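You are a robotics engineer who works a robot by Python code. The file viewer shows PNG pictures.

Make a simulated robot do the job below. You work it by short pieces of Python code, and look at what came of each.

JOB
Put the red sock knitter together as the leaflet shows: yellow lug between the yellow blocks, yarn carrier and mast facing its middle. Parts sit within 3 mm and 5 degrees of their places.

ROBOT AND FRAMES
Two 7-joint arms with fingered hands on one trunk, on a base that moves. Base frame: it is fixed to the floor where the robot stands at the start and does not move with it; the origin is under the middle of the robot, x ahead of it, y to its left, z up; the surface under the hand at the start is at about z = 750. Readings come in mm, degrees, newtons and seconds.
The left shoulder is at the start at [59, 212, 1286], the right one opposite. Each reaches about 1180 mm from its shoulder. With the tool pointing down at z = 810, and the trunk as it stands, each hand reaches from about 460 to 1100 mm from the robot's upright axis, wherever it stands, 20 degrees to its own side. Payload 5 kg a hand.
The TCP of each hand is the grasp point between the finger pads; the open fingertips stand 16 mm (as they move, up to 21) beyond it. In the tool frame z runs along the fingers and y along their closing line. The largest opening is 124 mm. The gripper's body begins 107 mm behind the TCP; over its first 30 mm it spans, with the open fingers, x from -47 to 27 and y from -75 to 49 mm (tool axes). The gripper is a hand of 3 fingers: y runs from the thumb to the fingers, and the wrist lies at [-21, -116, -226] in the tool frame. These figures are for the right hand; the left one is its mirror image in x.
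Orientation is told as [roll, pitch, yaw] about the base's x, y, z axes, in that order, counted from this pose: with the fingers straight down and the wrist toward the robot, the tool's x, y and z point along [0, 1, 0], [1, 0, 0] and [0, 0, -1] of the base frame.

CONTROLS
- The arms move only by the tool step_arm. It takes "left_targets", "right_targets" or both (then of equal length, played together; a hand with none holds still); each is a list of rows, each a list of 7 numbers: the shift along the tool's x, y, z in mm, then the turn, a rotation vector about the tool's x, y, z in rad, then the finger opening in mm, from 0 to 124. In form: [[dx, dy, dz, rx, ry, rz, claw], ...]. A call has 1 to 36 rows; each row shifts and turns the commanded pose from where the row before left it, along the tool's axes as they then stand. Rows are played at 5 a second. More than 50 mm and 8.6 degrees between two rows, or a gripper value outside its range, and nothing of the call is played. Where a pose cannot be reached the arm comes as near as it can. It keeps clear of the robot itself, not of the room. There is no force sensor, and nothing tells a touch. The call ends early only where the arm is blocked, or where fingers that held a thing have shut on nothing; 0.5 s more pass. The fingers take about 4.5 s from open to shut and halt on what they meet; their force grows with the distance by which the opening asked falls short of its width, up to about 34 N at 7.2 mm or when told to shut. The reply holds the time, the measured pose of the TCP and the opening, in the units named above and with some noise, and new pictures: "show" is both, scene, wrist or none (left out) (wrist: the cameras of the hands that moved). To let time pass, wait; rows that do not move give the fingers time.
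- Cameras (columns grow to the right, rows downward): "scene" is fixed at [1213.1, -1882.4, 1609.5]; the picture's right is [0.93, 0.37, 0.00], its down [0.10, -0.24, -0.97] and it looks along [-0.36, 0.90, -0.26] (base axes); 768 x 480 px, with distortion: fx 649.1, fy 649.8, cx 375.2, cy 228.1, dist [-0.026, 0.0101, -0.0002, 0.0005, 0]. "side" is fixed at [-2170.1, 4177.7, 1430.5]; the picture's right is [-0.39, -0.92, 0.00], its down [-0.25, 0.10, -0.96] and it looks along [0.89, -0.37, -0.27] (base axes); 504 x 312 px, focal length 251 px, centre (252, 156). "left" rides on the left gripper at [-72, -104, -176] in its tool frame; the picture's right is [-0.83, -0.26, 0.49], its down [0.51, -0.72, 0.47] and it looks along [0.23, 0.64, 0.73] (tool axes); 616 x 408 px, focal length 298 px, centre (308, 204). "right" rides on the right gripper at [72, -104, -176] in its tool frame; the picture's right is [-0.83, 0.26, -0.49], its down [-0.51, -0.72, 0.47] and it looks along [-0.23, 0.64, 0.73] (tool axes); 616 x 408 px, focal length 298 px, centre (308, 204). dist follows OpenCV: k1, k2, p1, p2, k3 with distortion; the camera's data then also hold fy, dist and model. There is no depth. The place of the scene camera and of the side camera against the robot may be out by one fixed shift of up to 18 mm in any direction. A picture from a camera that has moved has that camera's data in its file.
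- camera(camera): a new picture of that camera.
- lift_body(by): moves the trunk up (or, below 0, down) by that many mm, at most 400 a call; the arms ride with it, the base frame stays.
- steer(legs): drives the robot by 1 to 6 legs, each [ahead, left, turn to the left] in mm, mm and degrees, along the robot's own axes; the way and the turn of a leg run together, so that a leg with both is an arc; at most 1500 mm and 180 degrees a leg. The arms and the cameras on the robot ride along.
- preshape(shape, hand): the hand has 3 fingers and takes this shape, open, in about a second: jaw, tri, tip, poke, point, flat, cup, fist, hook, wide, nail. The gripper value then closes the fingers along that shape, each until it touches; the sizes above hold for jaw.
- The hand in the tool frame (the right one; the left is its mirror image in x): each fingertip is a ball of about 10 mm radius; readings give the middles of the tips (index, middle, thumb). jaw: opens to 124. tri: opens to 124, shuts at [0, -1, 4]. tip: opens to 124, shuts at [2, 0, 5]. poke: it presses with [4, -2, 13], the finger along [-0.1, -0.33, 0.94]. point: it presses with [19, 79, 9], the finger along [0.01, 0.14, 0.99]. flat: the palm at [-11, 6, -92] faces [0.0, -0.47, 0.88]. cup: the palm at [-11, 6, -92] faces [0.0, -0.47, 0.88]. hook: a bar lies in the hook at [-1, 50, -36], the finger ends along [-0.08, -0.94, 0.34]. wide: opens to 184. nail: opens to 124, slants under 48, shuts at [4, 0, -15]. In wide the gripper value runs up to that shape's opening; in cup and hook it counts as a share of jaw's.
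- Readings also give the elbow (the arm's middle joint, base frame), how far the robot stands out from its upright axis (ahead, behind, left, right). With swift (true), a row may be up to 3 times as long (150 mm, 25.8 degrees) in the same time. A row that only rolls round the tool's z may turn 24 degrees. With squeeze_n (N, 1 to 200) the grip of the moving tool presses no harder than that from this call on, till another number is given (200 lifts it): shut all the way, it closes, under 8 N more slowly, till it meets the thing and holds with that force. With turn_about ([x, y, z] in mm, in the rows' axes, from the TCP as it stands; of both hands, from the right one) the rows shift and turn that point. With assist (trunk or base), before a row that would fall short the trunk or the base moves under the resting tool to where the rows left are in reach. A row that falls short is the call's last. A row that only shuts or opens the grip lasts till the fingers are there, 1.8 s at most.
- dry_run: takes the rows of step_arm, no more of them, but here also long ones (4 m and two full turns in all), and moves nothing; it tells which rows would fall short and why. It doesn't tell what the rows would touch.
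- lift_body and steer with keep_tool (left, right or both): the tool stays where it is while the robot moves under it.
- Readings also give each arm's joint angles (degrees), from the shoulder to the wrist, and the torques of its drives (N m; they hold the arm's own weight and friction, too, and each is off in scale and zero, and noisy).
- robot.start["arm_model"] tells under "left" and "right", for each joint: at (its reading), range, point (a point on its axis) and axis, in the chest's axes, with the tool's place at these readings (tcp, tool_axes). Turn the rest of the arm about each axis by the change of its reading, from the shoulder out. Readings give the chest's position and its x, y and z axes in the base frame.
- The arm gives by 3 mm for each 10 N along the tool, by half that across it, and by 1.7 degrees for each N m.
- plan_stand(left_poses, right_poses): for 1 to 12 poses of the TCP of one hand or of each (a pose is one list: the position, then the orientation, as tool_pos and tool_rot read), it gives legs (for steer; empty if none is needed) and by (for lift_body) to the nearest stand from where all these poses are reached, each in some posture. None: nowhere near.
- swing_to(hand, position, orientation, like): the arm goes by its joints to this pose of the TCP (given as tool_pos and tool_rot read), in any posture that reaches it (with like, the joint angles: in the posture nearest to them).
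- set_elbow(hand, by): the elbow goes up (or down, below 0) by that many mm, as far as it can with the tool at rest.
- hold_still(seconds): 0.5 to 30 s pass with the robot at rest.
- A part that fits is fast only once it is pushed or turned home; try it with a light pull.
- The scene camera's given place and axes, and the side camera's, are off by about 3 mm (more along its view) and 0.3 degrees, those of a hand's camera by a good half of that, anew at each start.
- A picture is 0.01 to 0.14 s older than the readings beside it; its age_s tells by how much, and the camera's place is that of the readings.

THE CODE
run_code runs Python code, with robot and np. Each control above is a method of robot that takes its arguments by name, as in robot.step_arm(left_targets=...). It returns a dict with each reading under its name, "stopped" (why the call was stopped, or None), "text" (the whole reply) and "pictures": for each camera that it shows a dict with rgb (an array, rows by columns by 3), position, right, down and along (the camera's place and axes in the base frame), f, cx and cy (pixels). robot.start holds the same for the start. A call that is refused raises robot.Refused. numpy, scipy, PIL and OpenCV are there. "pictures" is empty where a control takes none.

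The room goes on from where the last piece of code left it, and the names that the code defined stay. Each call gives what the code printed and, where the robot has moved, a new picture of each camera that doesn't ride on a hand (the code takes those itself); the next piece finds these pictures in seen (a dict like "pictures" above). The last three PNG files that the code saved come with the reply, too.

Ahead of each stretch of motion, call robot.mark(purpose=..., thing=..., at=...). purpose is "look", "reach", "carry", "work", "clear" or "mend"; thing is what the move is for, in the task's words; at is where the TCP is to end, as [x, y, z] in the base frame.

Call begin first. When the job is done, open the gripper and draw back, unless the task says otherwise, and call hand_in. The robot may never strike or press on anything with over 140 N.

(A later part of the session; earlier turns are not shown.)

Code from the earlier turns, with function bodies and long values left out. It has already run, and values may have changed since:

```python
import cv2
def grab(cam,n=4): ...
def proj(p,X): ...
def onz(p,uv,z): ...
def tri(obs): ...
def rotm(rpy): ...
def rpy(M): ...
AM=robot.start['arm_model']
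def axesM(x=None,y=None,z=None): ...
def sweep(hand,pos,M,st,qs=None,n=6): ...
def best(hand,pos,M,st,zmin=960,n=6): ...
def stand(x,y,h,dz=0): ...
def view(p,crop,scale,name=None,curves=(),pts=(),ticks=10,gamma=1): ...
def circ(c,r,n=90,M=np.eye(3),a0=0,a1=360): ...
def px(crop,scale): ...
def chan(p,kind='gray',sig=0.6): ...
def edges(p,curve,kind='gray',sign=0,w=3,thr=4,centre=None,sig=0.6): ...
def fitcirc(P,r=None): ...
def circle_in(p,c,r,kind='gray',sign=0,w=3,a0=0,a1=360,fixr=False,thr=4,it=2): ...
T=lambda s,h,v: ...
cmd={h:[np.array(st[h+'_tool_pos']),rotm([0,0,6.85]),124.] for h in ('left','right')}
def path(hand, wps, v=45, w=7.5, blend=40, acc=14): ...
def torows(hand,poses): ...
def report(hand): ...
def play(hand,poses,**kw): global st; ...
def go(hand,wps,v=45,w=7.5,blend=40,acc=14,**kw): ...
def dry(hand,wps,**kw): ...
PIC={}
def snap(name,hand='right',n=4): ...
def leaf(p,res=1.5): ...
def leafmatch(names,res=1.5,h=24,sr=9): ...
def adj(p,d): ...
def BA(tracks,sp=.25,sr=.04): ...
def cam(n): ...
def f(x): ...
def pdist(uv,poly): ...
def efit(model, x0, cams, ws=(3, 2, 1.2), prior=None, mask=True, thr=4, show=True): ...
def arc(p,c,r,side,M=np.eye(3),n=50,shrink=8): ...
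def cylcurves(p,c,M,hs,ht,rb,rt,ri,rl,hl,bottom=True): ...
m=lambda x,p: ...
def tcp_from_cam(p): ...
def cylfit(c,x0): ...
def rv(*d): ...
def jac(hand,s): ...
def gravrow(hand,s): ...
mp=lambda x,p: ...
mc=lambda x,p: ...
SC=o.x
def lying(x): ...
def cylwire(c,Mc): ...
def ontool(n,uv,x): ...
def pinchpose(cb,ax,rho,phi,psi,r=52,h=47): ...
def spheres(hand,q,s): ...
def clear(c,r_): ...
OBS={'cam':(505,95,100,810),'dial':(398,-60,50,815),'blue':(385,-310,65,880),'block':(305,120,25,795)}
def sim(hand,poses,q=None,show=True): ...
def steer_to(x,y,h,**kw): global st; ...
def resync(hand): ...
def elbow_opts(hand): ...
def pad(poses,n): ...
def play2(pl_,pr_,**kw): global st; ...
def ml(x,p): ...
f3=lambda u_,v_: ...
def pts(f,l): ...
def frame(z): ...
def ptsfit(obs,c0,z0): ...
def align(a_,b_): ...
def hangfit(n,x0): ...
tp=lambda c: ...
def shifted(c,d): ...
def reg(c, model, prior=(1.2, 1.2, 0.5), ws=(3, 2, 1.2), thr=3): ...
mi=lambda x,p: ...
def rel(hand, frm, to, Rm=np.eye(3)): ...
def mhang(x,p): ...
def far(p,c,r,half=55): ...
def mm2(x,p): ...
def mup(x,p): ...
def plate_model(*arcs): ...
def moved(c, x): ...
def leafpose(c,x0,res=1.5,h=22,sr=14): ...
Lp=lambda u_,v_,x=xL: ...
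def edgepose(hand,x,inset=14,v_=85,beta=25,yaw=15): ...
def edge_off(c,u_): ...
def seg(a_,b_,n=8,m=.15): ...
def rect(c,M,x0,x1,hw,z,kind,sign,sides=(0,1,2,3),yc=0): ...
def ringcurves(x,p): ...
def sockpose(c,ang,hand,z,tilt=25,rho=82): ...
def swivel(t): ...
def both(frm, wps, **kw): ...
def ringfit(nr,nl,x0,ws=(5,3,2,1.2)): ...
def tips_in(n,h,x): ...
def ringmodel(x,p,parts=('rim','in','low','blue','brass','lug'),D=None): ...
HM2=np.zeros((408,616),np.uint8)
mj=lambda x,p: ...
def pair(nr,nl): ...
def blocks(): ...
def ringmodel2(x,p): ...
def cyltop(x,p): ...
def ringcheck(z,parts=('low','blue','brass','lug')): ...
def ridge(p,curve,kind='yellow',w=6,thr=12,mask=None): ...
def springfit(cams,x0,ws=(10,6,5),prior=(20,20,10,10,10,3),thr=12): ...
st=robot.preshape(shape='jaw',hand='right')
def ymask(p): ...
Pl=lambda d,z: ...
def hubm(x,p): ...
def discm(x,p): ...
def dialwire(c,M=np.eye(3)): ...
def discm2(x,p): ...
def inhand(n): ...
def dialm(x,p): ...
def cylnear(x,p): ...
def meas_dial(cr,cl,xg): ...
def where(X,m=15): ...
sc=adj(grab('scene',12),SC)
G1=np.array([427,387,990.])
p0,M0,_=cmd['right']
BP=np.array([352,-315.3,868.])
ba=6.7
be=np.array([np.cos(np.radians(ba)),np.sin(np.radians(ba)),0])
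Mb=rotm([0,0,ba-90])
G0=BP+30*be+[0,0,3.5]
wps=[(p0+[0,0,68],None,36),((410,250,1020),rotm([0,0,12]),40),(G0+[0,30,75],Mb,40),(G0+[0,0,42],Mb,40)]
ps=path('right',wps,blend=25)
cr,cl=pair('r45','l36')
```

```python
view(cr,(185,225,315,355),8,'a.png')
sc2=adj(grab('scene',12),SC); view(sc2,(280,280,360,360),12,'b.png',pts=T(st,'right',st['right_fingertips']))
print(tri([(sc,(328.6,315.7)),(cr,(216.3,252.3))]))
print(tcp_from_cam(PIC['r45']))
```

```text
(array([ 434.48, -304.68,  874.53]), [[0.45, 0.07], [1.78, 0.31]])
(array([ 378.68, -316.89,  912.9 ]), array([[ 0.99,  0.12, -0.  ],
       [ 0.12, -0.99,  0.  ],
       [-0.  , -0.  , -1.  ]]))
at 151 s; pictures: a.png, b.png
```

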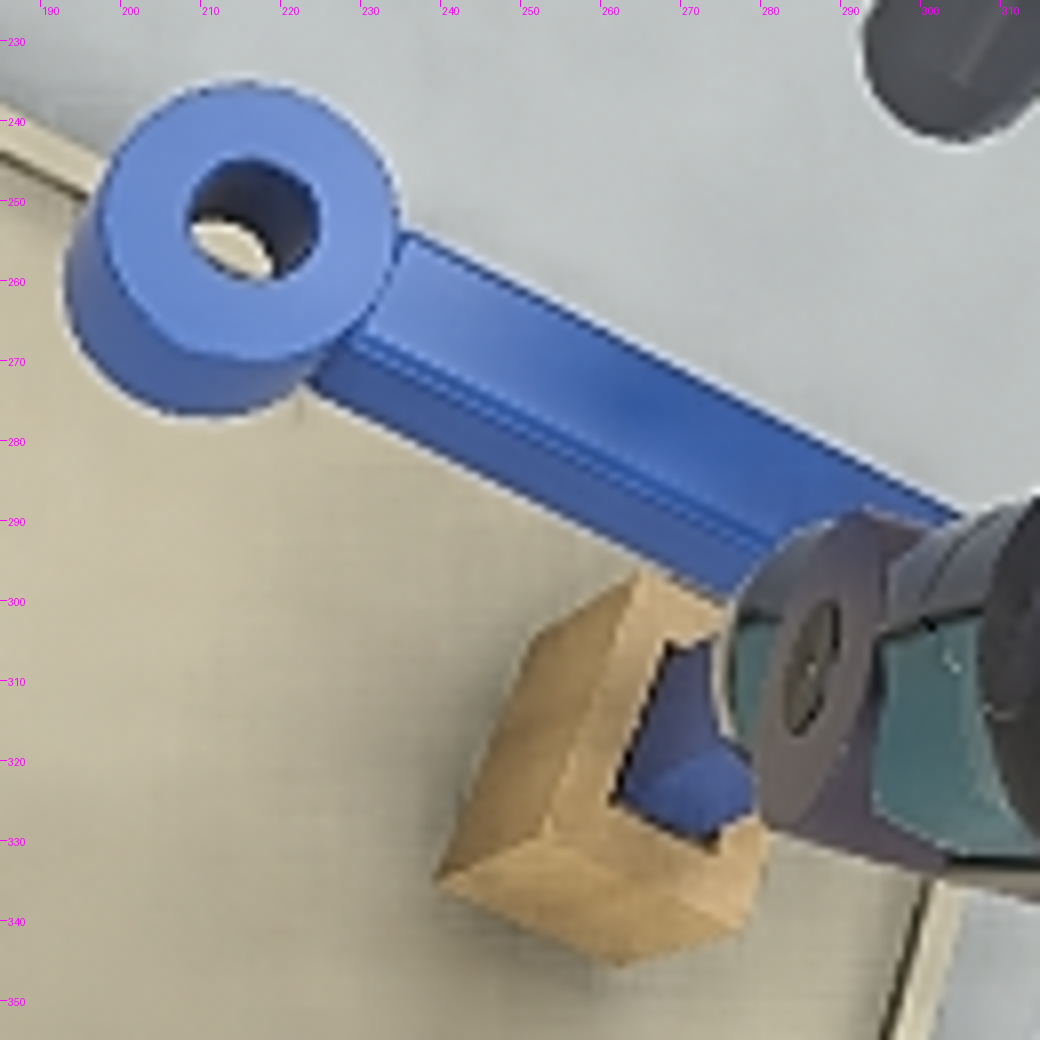

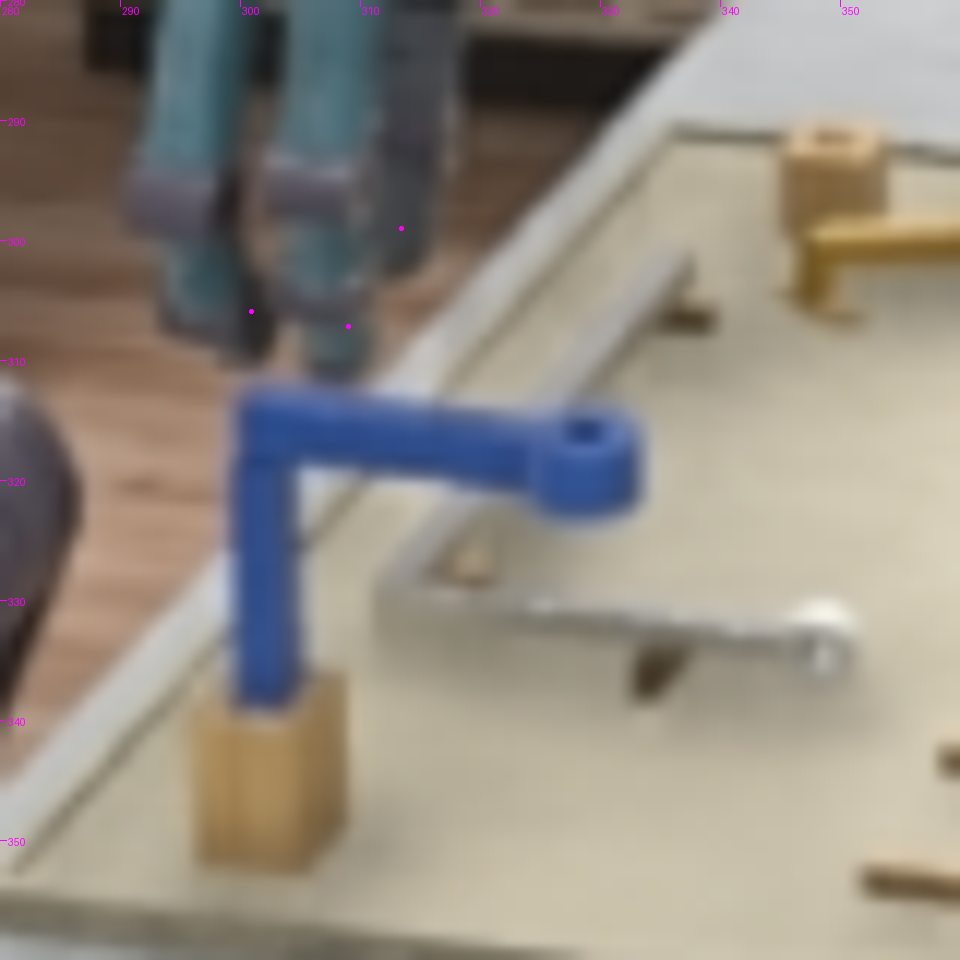

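```python
def boxedges(c,M,lo,hi,p=None,sil=False):
    # edges of a box; with a camera only the visible (or only the outline) ones
    lo=np.array(lo,float); hi=np.array(hi,float); o=[]
    e=None if p is None else M.T@(p['position']-c)
    for ax in range(3):
        a,b=[k for k in range(3) if k!=ax]
        for sa in (0,1):
            for sb in (0,1):
                P0=lo.copy(); P0[a]=(lo,hi)[sa][a]; P0[b]=(lo,hi)[sb][b]; P1=P0.copy(); P1[ax]=hi[ax]
                if e is not None:
                    va=(e[a]>hi[a]) if sa else (e[a]<lo[a]); vb=(e[b]>hi[b]) if sb else (e[b]<lo[b])
                    if not(va or vb) or (sil and va and vb): continue
                o.append((ax,c+M@P0,c+M@P1))
    return o
def boxwire(c,M,lo,hi,p=None): return [np.array([a,b]) for ax,a,b in boxedges(c,M,lo,hi,p)]
poseM=lambda x: rv(x[4],x[5],0)@rv(0,0,x[3])
BD=dict(L=82,R=14,et=1,eb=-15,r=6,bw=7,bh=14,px=6,py=9,pl=116)
def bluewire(x,p=None,D=None):
    D=D or BD; c=np.array(x[:3]); M=poseM(x)
    return boxwire(c,M,[-D['px'],-D['bw'],-D['bh']],[D['L']-12,D['bw'],0],p)+boxwire(c,M,[-D['px'],-D['py'],-D['pl']],[D['px'],D['py'],-D['bh']],p)+[circ(c+M@[D['L'],0,z],r_,40,M) for z,r_ in [(D['et'],D['R']),(D['eb'],D['R']),(D['et'],D['r'])]]
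for nm,uv in [('b1',(239.3,334.8)),('b2',(262.5,345.8)),('b3',(251.5,304.8))]: print(nm,onz(cr,uv,758))
for z in (800,802):
  for nm,uv in [('t1',(253.3,329.3)),('t2',(278,340.5)),('t3',(265.5,296.3)),('h1',(261,325.2)),('h2',(274.3,331.5)),('h3',(268.2,305))]: print(z,nm,onz(cr,uv,z))
def eyem(x,p):
    c=np.array([x[0],x[1],875.]); return [(far(p,c,x[2],70),'blue',-1,c),(arc(p,c-[0,0,x[3]],x[2],'near',n=30,shrink=25),'blue',-1,c),(circ(c,x[4],30,a0=1,a1=355),'b',1,c)]
xe=efit(eyem,[435.5,-304.6,14,16,6],[cr],ws=(3,2,1.2))
for uv,z in [((237,253.7),874),((300,287),874),((230,266.3),874),((280,293),874),((224.5,274),860),((274,299.8),860)]: 
    X=onz(cr,uv,z); print(X,(X[:2]-xe[:2])@[-be[1],be[0]])
xb=np.r_[xe[0]-82*be[0],xe[1]-82*be[1],874,ba,0,0]
view(cr,(185,225,315,355),8,'a.png',curves=bluewire(xb,cr)); view(sc2,(280,280,360,360),12,'b.png',curves=bluewire(xb,sc2)); view(cam('l5'),(380,160,470,250),10,'c.png',curves=bluewire(xb,cam('l5')))
```

```text
b1 [ 364.02 -296.26  758.  ]
b2 [ 335.65 -299.44  758.  ]
b3 [ 368.22 -329.81  758.  ]
800 t1 [ 363.84 -295.4   800.  ]
800 t2 [ 336.57 -299.1   800.  ]
800 t3 [ 368.43 -329.07  800.  ]
800 h1 [ 358.87 -302.47  800.  ]
800 h2 [ 343.89 -304.35  800.  ]
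800 h3 [ 361.68 -323.07  800.  ]
802 t1 [ 364.34 -294.77  802.  ]
802 t2 [ 337.27 -298.44  802.  ]
802 t3 [ 368.9  -328.21  802.  ]
802 h1 [ 359.41 -301.79  802.  ]
802 h2 [ 344.53 -303.66  802.  ]
802 h3 [ 362.2  -322.25  802.  ]
fit [ 435.2  -303.91   13.87   16.5     6.14] +- [0.04 0.07 0.07 0.4  0.05]
    [(37, 0.0, 0.09), (31, 0.0, 0.1), (31, -0.01, 0.08)]
[ 422.2  -312.93  874.  ] -7.444676144940748
[ 363.78 -320.2   874.  ] -7.848669795369212
[ 421.23 -301.22  874.  ] 4.297500804612279
[ 376.85 -306.01  874.  ] 4.717605025698106
[ 420.39 -299.74  860.  ] 5.868996283258362
[ 374.94 -304.78  860.  ] 6.160718293832005
at 151 s; pictures: a.png, b.png, c.png
```

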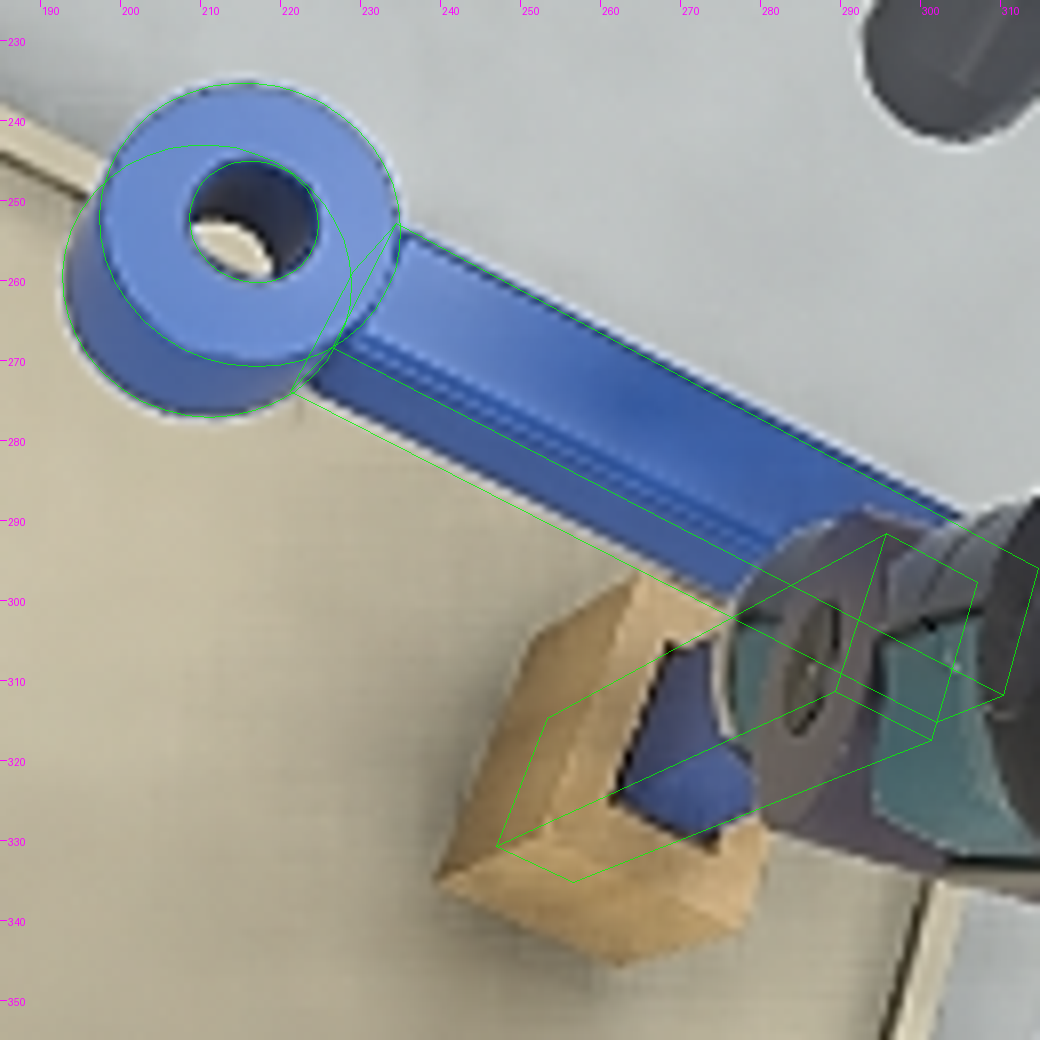

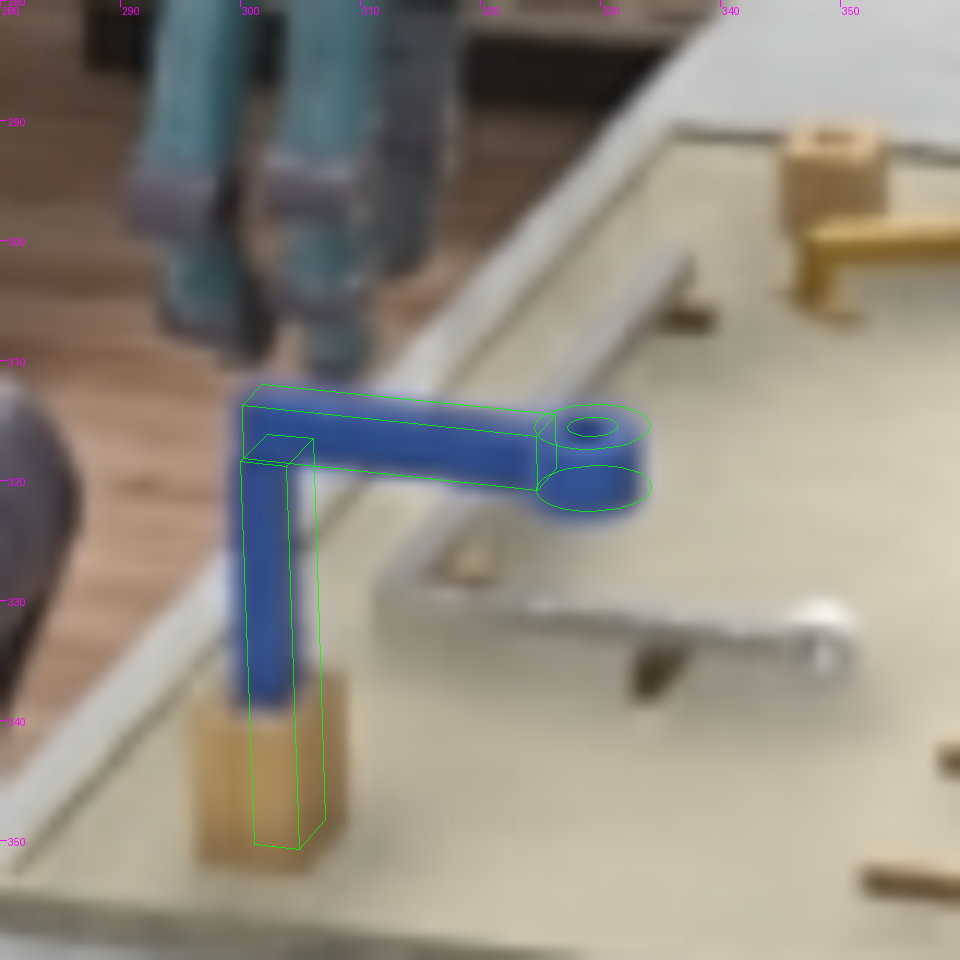

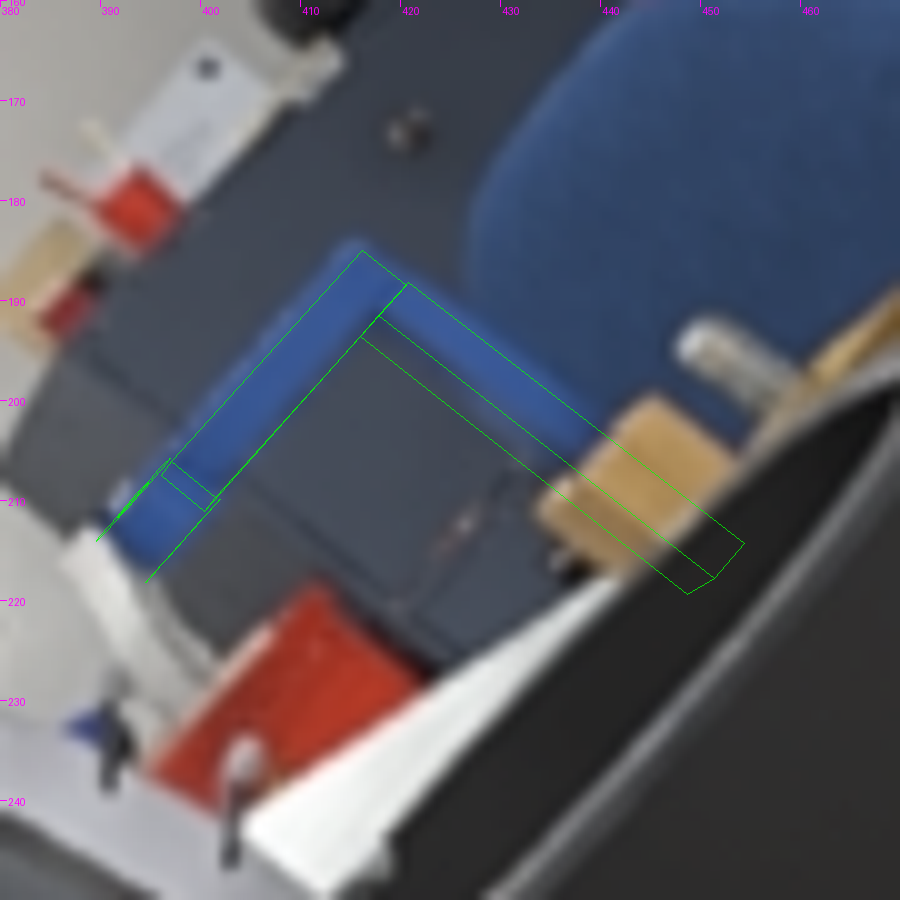

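```python
q,M=tcp_from_cam(PIC['r45'])
Mb=rotm([0,0,-82.9])
Gc=cmd['right'][0]+np.array([383.3,-310.6,870.3])-q-[0,0,.7]; print(Gc)
go('right',[(Gc+[0,0,20],Mb,34),(Gc,Mb,30)],v=16,acc=6,blend=10)
snap('r46'); c46=cam('r46'); c46['mask']=HM2
xe=efit(eyem,xe,[c46],ws=(4,2,1.2)); q,M=tcp_from_cam(PIC['r46']); print('eye top in tool',M.T@(np.r_[xe[:2],875]-q))
view(c46,(185,190,335,340),7,'a.png')
```

```text
[ 386.41 -305.51  870.2 ]
right t 152.2 stopped None pos [ 386.6 -307.   871.7] err [ 0.19 -1.49  1.5 ] rot [0.0, 0.1, -83.1] roterr [ 0.1   0.01 -0.2 ] w 28.6
   tips [[9.1, 24.0, 4.9], [-14.4, 24.9, 5.1], [0.4, -25.0, 4.0]] q [29.3, 73.7, -18.5, 110.3, 37.0, -100.6, 113.0] elbow [-42.1, -397.7, 1148.1] tau [24.86, 32.2, 14.95, 7.77, -1.28, -0.78, 0.16]
fit [ 435.71 -304.77   13.88   17.53    6.08] +- [0.04 0.08 0.08 0.34 0.05]
    [(36, -0.0, 0.01), (31, -0.01, 0.01), (28, 0.01, 0.18)]
eye top in tool [49.81  2.36 -3.25]
at 152 s; pictures: scene, side, a.png
```

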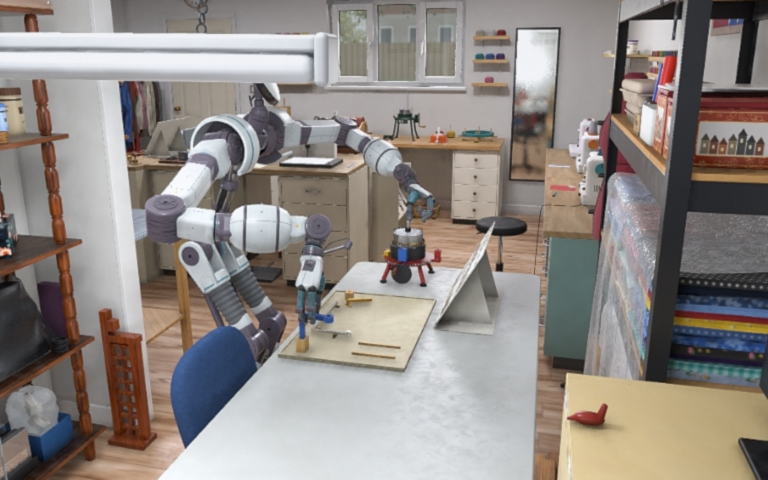

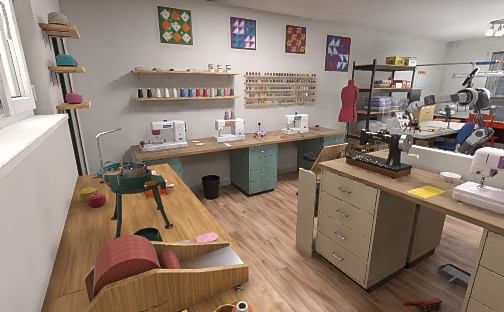

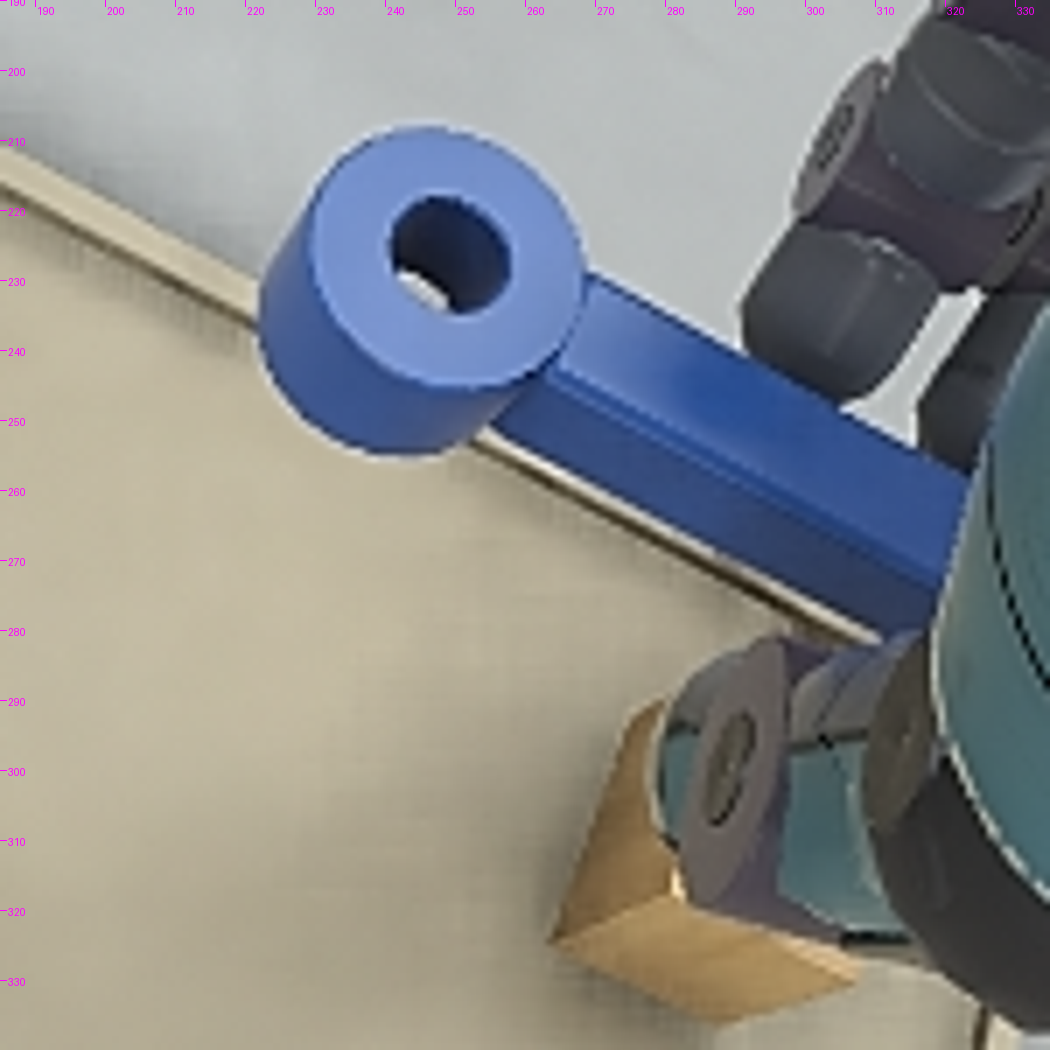

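```python
Gc2=Gc+2.4*Mb[:,1]
play('right',[(Gc2,Mb,24),(Gc2,Mb,0)],squeeze_n=22)
snap('r47'); c47=cam('r47'); c47['mask']=HM2
xe=efit(eyem,xe,[c47],ws=(4,2,1.2)); q,M=tcp_from_cam(PIC['r47']); print('eye top in tool',M.T@(np.r_[xe[:2],875]-q))
robot.mark(purpose='carry',thing='blue arm',at=[427,386,972])
go('right',[(Gc2+[0,0,58],)],v=12,acc=4)
snap('r48')
view(c47,(185,190,335,340),7,'a.png'); view(cam('r48'),(185,190,335,370),6,'b.png')
sc2=adj(grab('scene',12),SC); view(sc2,(280,270,360,360),11,'c.png')
```

```text
right t 153.8 stopped None pos [ 386.6 -309.9  871. ] err [-0.11 -2.    0.8 ] rot [0.0, 0.1, -83.0] roterr [ 0.1   0.01 -0.1 ] w 9.4
   tips [[7.8, 12.7, 4.8], [-16.3, 13.5, 5.2], [0.4, -14.7, 2.5]] q [29.3, 73.7, -18.5, 110.1, 37.0, -100.3, 112.9] elbow [-42.1, -397.7, 1148.1] tau [26.77, 31.66, 15.19, 7.32, -1.44, -0.68, 0.14]
fit [ 435.07 -304.39   14.     16.96    6.17] +- [0.04 0.08 0.07 0.34 0.05]
    [(36, -0.01, 0.03), (31, -0.01, 0.1), (30, -0.0, 0.13)]
eye top in tool [49.23 -0.38 -4.2 ]
right t 155.7 stopped None pos [ 384.6 -309.3  928.7] err [-2.11 -1.4   0.5 ] rot [0.0, 0.1, -83.1] roterr [ 0.1   0.01 -0.2 ] w 9.5
   tips [[8.8, 13.2, 5.8], [-16.0, 14.8, 3.2], [0.4, -14.7, 2.5]] q [31.1, 77.6, -15.9, 112.9, 42.0, -103.5, 112.3] elbow [-38.4, -404.7, 1179.5] tau [26.58, 31.71, 15.5, 5.56, -1.44, -0.79, 0.07]
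at 156 s; pictures: scene, side, a.png, b.png, c.png
```

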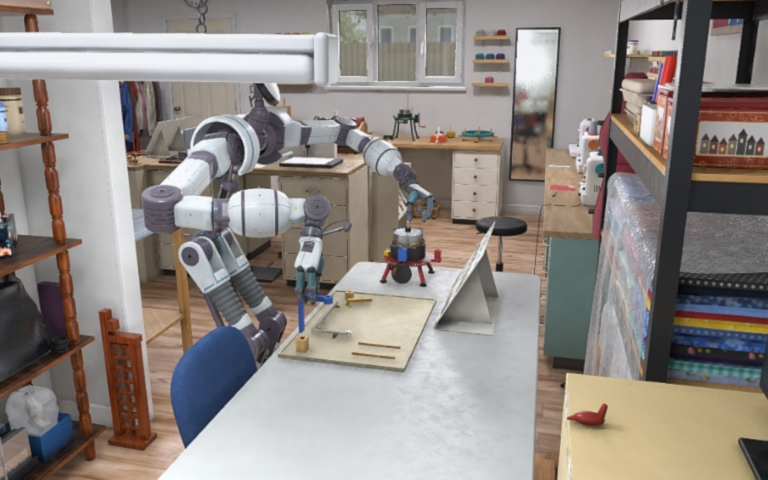

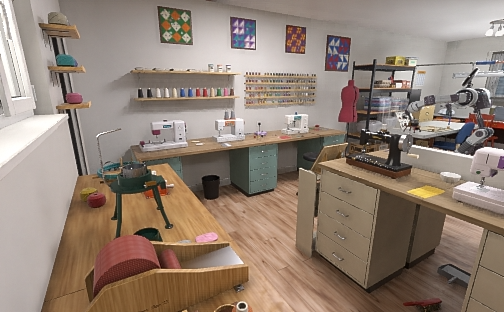

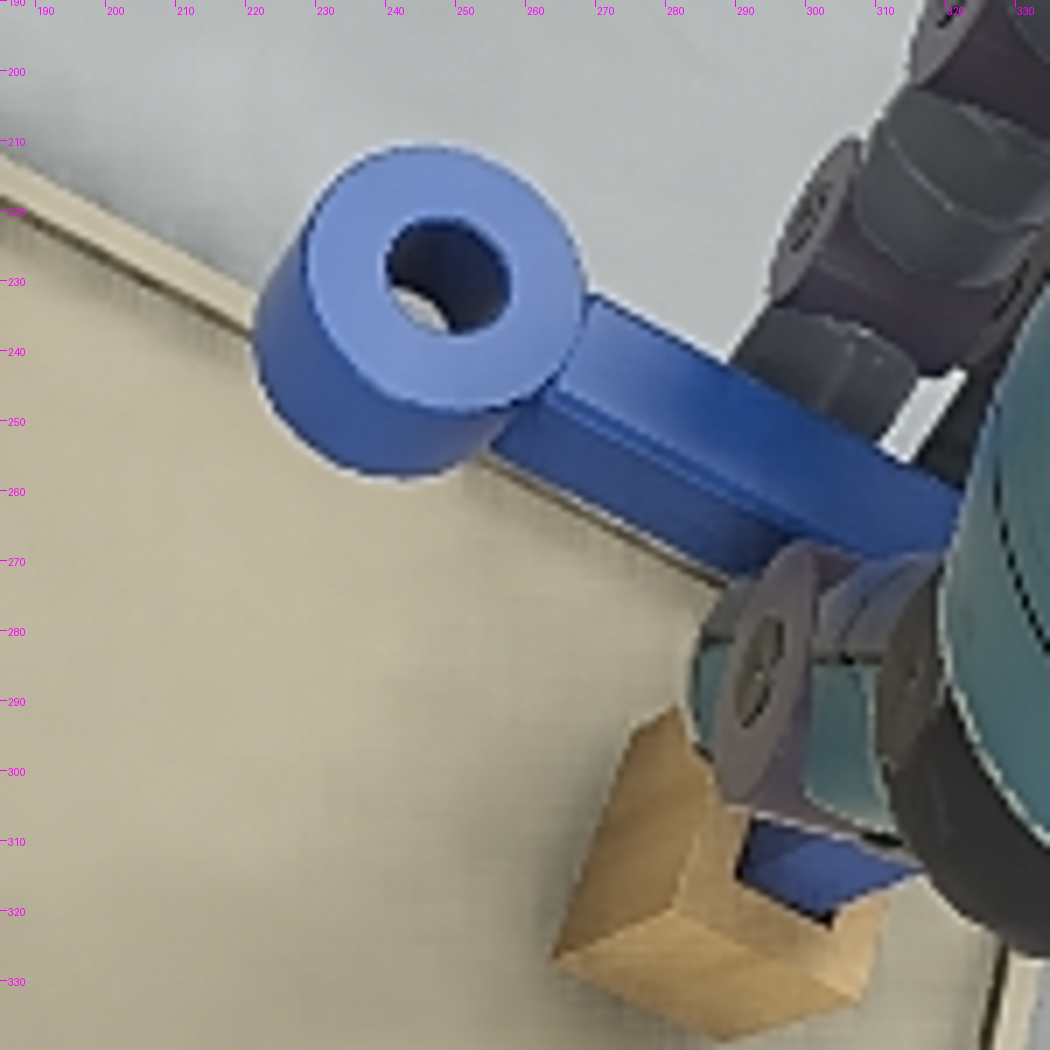

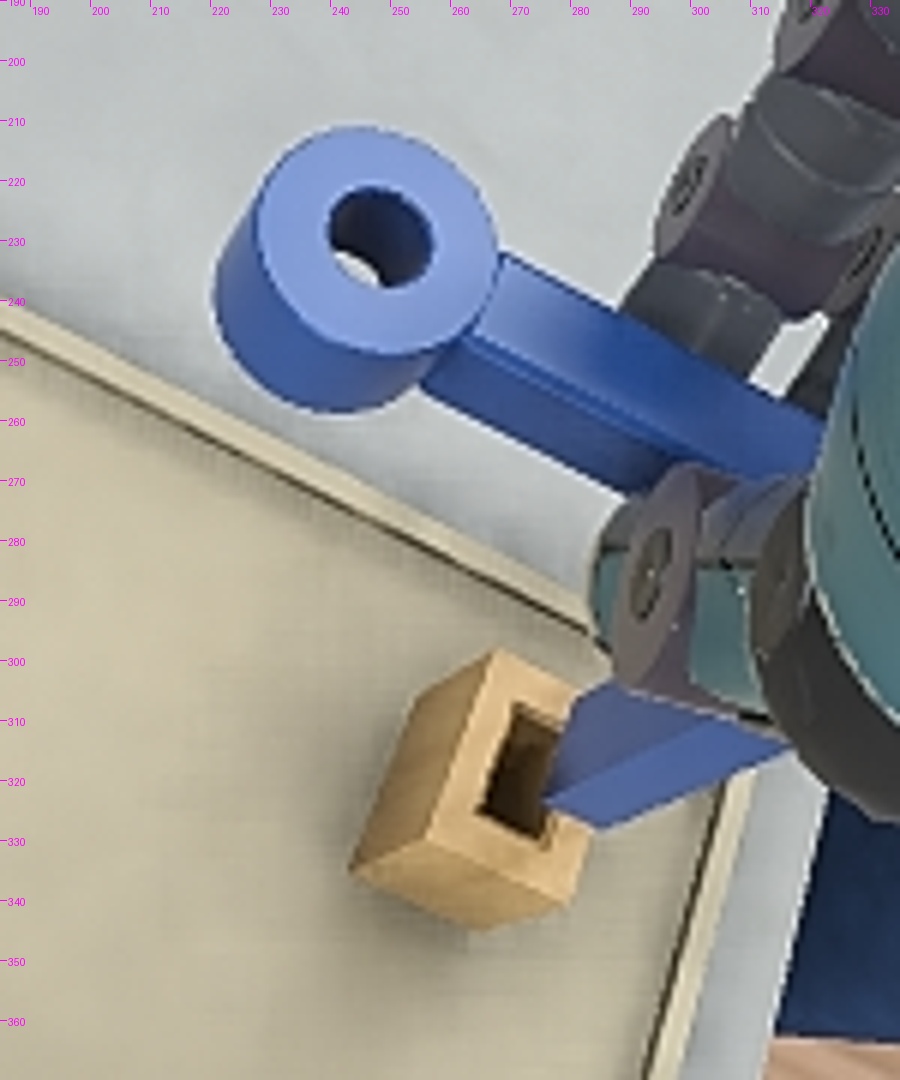

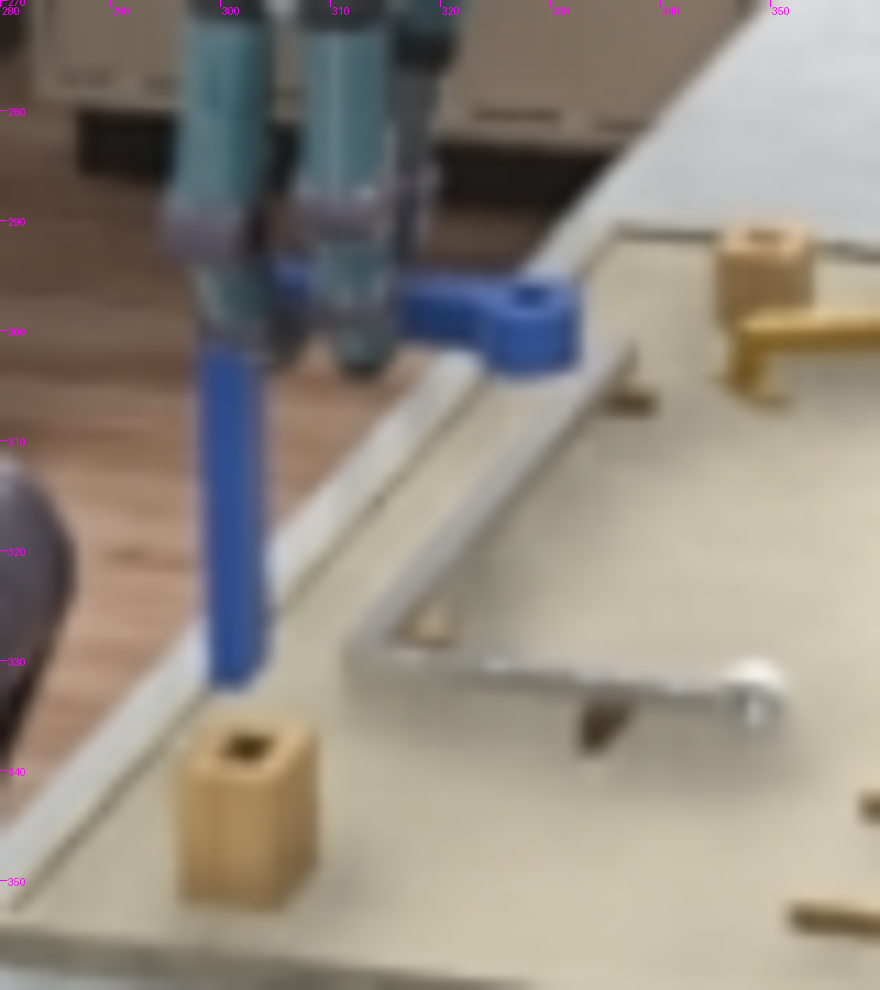

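```python
BD.update(R=14,et=1,eb=-16.5,r=6.1,bw=6.5,bh=14,px=6,py=9,pl=116)
HM3=HM2.copy(); 
HM3[255:345,270:345]=0; cv2.fillPoly(HM3,[np.array([(279,275),(296,262),(316,262),(322,240),(360,240),(360,335),(328,332),(314,318),(287,309),(279,295)],np.int32)],1)
def bluem(x,p,D=None):
    D=D or BD; c=np.array(x[:3]); M=poseM(x); o=[]
    e=c+M@[D['L'],0,D['et']]
    d=M.T@(p['position']-e); az=np.degrees(np.arctan2(d[1],d[0]))
    if p.get('hand'):
        a=np.arange(0,360,5.); 
        top=circ(e,D['R'],40,M,-140,140); ang=np.linspace(-140,140,41); k=np.cos(np.radians(ang-az))<-0.15
        if k.sum()>3:
            idx=np.where(k)[0]; sp=np.split(idx,np.where(np.diff(idx)>1)[0]+1)
            o+=[(top[s_],'blue',-1,e) for s_ in sp if len(s_)>3]
        bot=circ(c+M@[D['L'],0,D['eb']],D['R'],40,M,-140,140); k=np.cos(np.radians(ang-az))>0.3
        o+=[(bot[k],'blue',-1,e),(circ(e,D['r'],30,M,1,355),'b',1,e)]
    for ax,a,b in boxedges(c,M,[-D['px'],-D['bw'],-D['bh']],[D['L']-14,D['bw'],0],p,True):
        if ax==0 and p.get('hand'): o.append((seg(a+(b-a)*.62,b,12,.1),'blue',-1,c+M@[55,0,-7]))
    for ax,a,b in boxedges(c,M,[-D['px'],-D['py'],-D['pl']],[D['px'],D['py'],-25],p,True):
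        if ax==2: o.append((seg(a,b,30,.04),'blue',-1,c+M@[0,0,-70]))
        elif (M.T@(a-c))[2]<-100: o.append((seg(a,b,8,.15),'blue',-1,c+M@[0,0,-70]))
    return o
c48=cam('r48'); c48['mask']=HM3
q,M=tcp_from_cam(PIC['r48']); x0=np.r_[q+M@[-32.5,-.5,-3],7,0.01,0.01]
def bm(x,p): return bluem(x[:6],p,dict(BD,px=x[6],py=x[7],pl=x[8],bw=x[9],eb=x[10]))
xb=efit(bm,np.r_[x0,6,9,116,6.5,-16.5],[c48],ws=(3,2,1.2),prior=np.array([3,3,.5,2,2,2,1,1,.5,1,1]))
print('in tool',M.T@(xb[:3]-q))
view(c48,(185,190,335,370),6,'b.png',curves=bluewire(xb,c48)); view(sc2,(280,270,360,360),11,'c.png',curves=bluewire(xb,sc2))
bin_=M.T@(xb[:3]-q); Mbin=M.T@poseM(xb)
BS=np.array([431,353.8,890.3])
Mf=rv(0,0,96.2)@Mbin.T; Pf=BS+[0,0,116+18]-Mf@bin_; print(Pf,rpy(Mf))
OBS['blue']=(352,-315,25,802)
wps=[(cmd['right'][0]+[8,50,45],rotm([0,0,-76])),(Pf+[0,-90,14],Mf),(Pf,Mf)]
ps=path('right',wps,v=42,acc=10); print(len(ps)); q_=sim('right',ps); dry('right',wps,v=42,acc=10)
print([(round(a),b.round()) for a,b in elbow_opts('right')][::3])
```

```text
fit [ 353.48 -314.59  931.78    7.2     0.03    2.02    6.1    10.64  115.85    6.8   -17.27] +- [0.06 0.25 0.4  0.19 0.3  0.11 0.12 0.53 0.49 0.06 0.28]
    [(18, 0.04, 0.09), (19, -0.0, 0.01), (27, -0.1, 0.14), (12, 0.0, 0.01), (11, 0.01, 0.01), (8, -0.06, 0.07), (8, 0.01, 0.1), (17, -0.02, 0.08), 0]
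in tool [-32.67   1.3   -3.49]
[ 426.3   386.26 1022.  ] [ 2.09 -0.19  5.97]
21
q [  77.86   20.35  -56.06  116.09   27.83 -106.47   65.39] margin 9 elbow [ 255.14  -42.25 1038.71] wrist [ 313.32  344.79 1246.22]
   {('tips', 'pin'): (34, 20)}
21 every row is in reach
right fingertips at the last pose, as now bent (base frame): [[437.0, 396.0, 1017.0], [441.0, 371.0, 1017.0], [410.0, 384.0, 1019.0]]
[(-120, array([  25.,   61.,    2.,  113.,   27., -113.,   97.])), (0, array([  31.,   78.,  -16.,  113.,   42., -104.,  112.])), (54, array([ 52.,  84., -42., 113.,  47., -98., 118.])), (75, array([ 76.,  85., -68., 113.,  49., -96., 120.])), (89, array([101.,  86., -94., 113.,  51., -94., 121.])), (105, array([ 126.,   85., -120.,  113.,   52.,  -93.,  122.])), (130, array([ 150.,   83., -147.,  113.,   54.,  -90.,  125.]))]
at 156 s; pictures: scene, side, b.png, c.png
```

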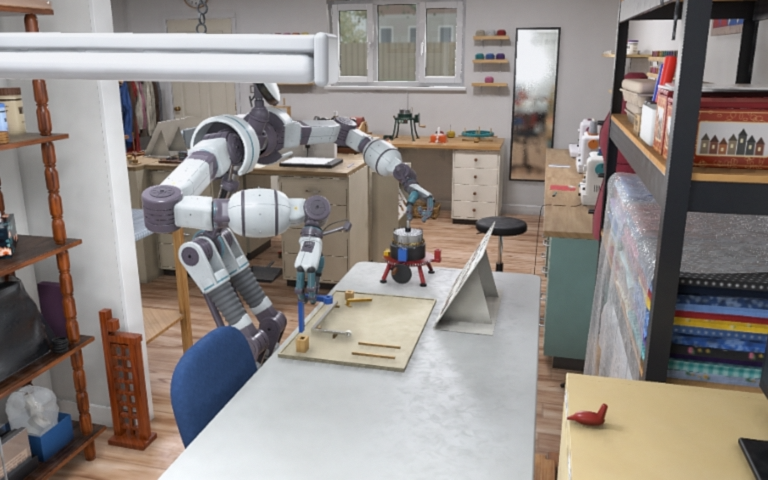

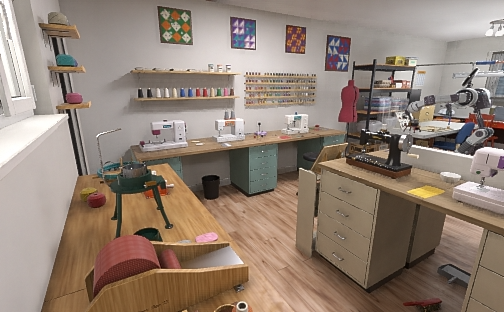

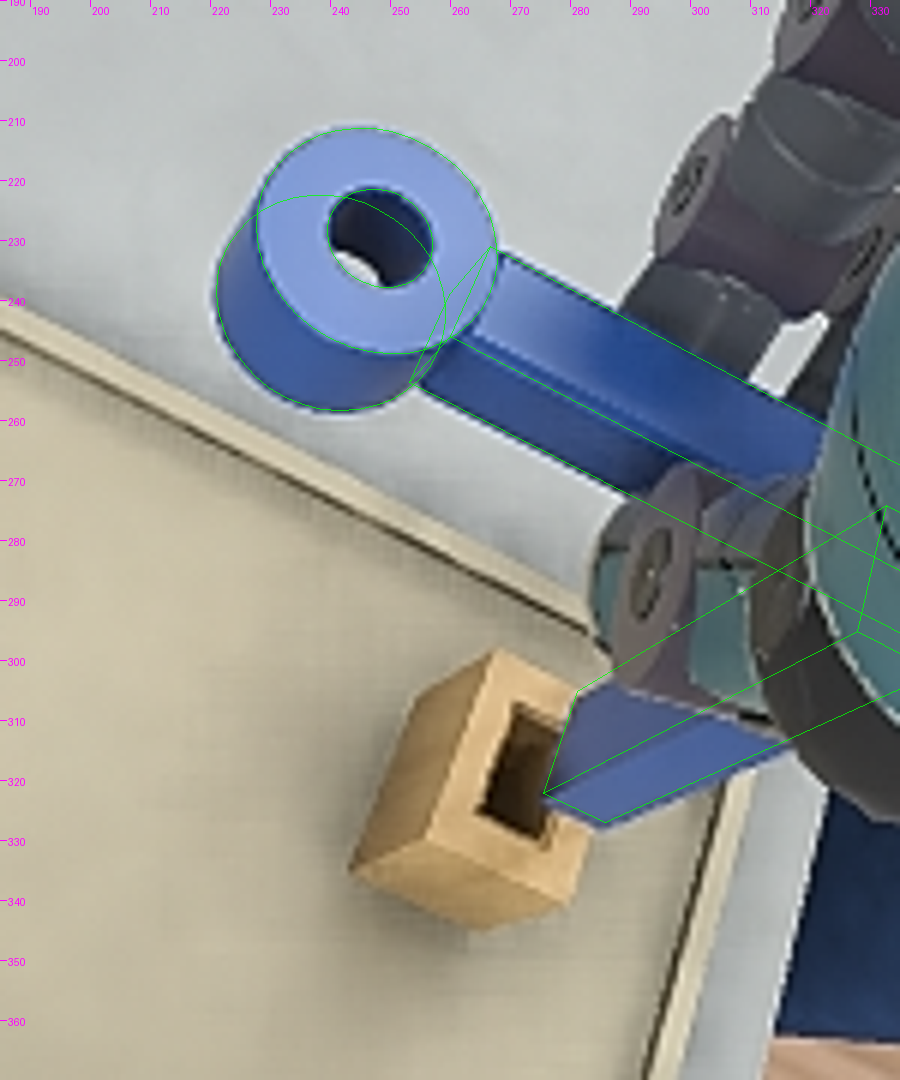

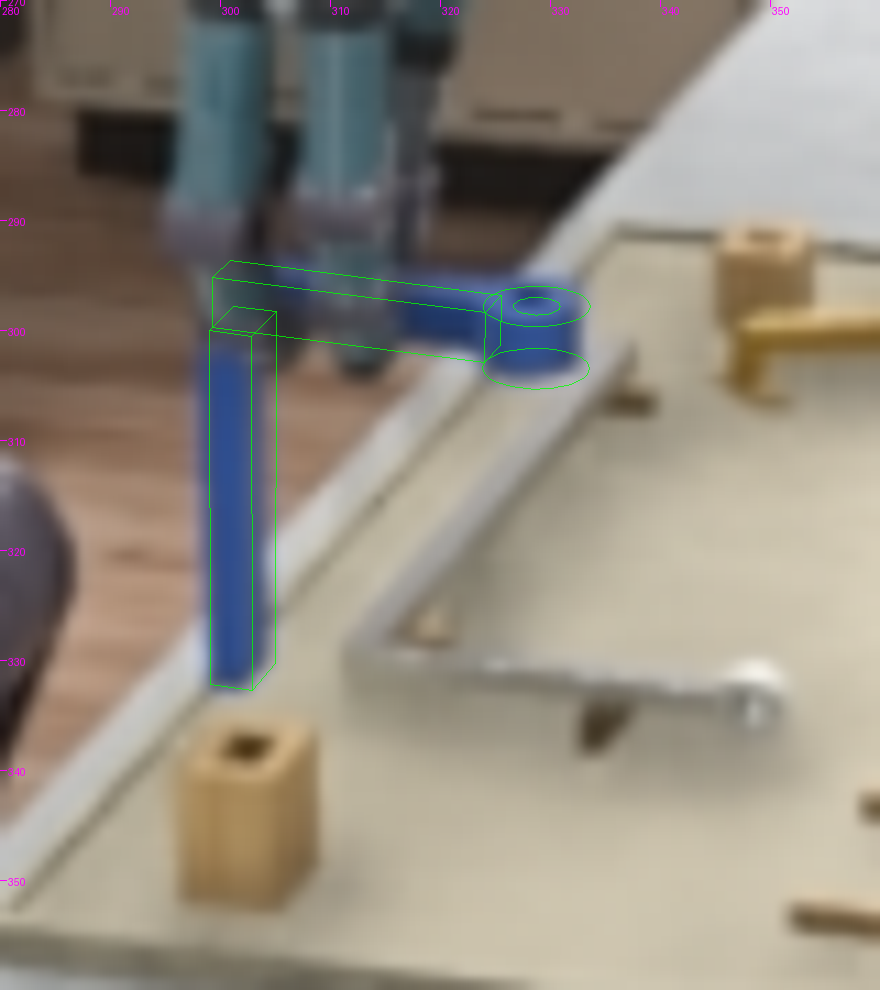

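```python
Mf=rotm([1.0,0,6.1]); Pf=np.array([427.8,386.5,1019])
wps=[(cmd['right'][0]+[8,50,45],rotm([0,0,-76])),(Pf+[0,-90,14],Mf),(Pf,Mf)]
go('right',wps,v=42,acc=10)
cr,cl=pair('r49','l37'); cr['mask']=HM3
view(cr,(160,170,360,380),5,'a.png'); view(cl,(380,130,580,330),5,'b.png')
sc2=adj(grab('scene',12),SC); view(sc2,(365,185,450,270),11,'c.png')
```

```text
right t 160.2 stopped None pos [ 425.8  386.7 1019.8] err [-2.   0.2  0.8] rot [0.7, 0.2, 6.1] roterr [-0.32  0.17  0.  ] w 9.4
   tips [[8.8, 13.2, 5.8], [-15.9, 13.8, 5.8], [0.4, -14.7, 2.5]] q [82.5, 22.6, -61.7, 115.7, 31.9, -104.6, 69.6] elbow [269.1, -56.0, 1072.2] tau [52.87, -1.75, 13.21, 9.42, -1.32, 0.55, 0.22]
at 160 s; pictures: scene, side, a.png, b.png, c.png
```

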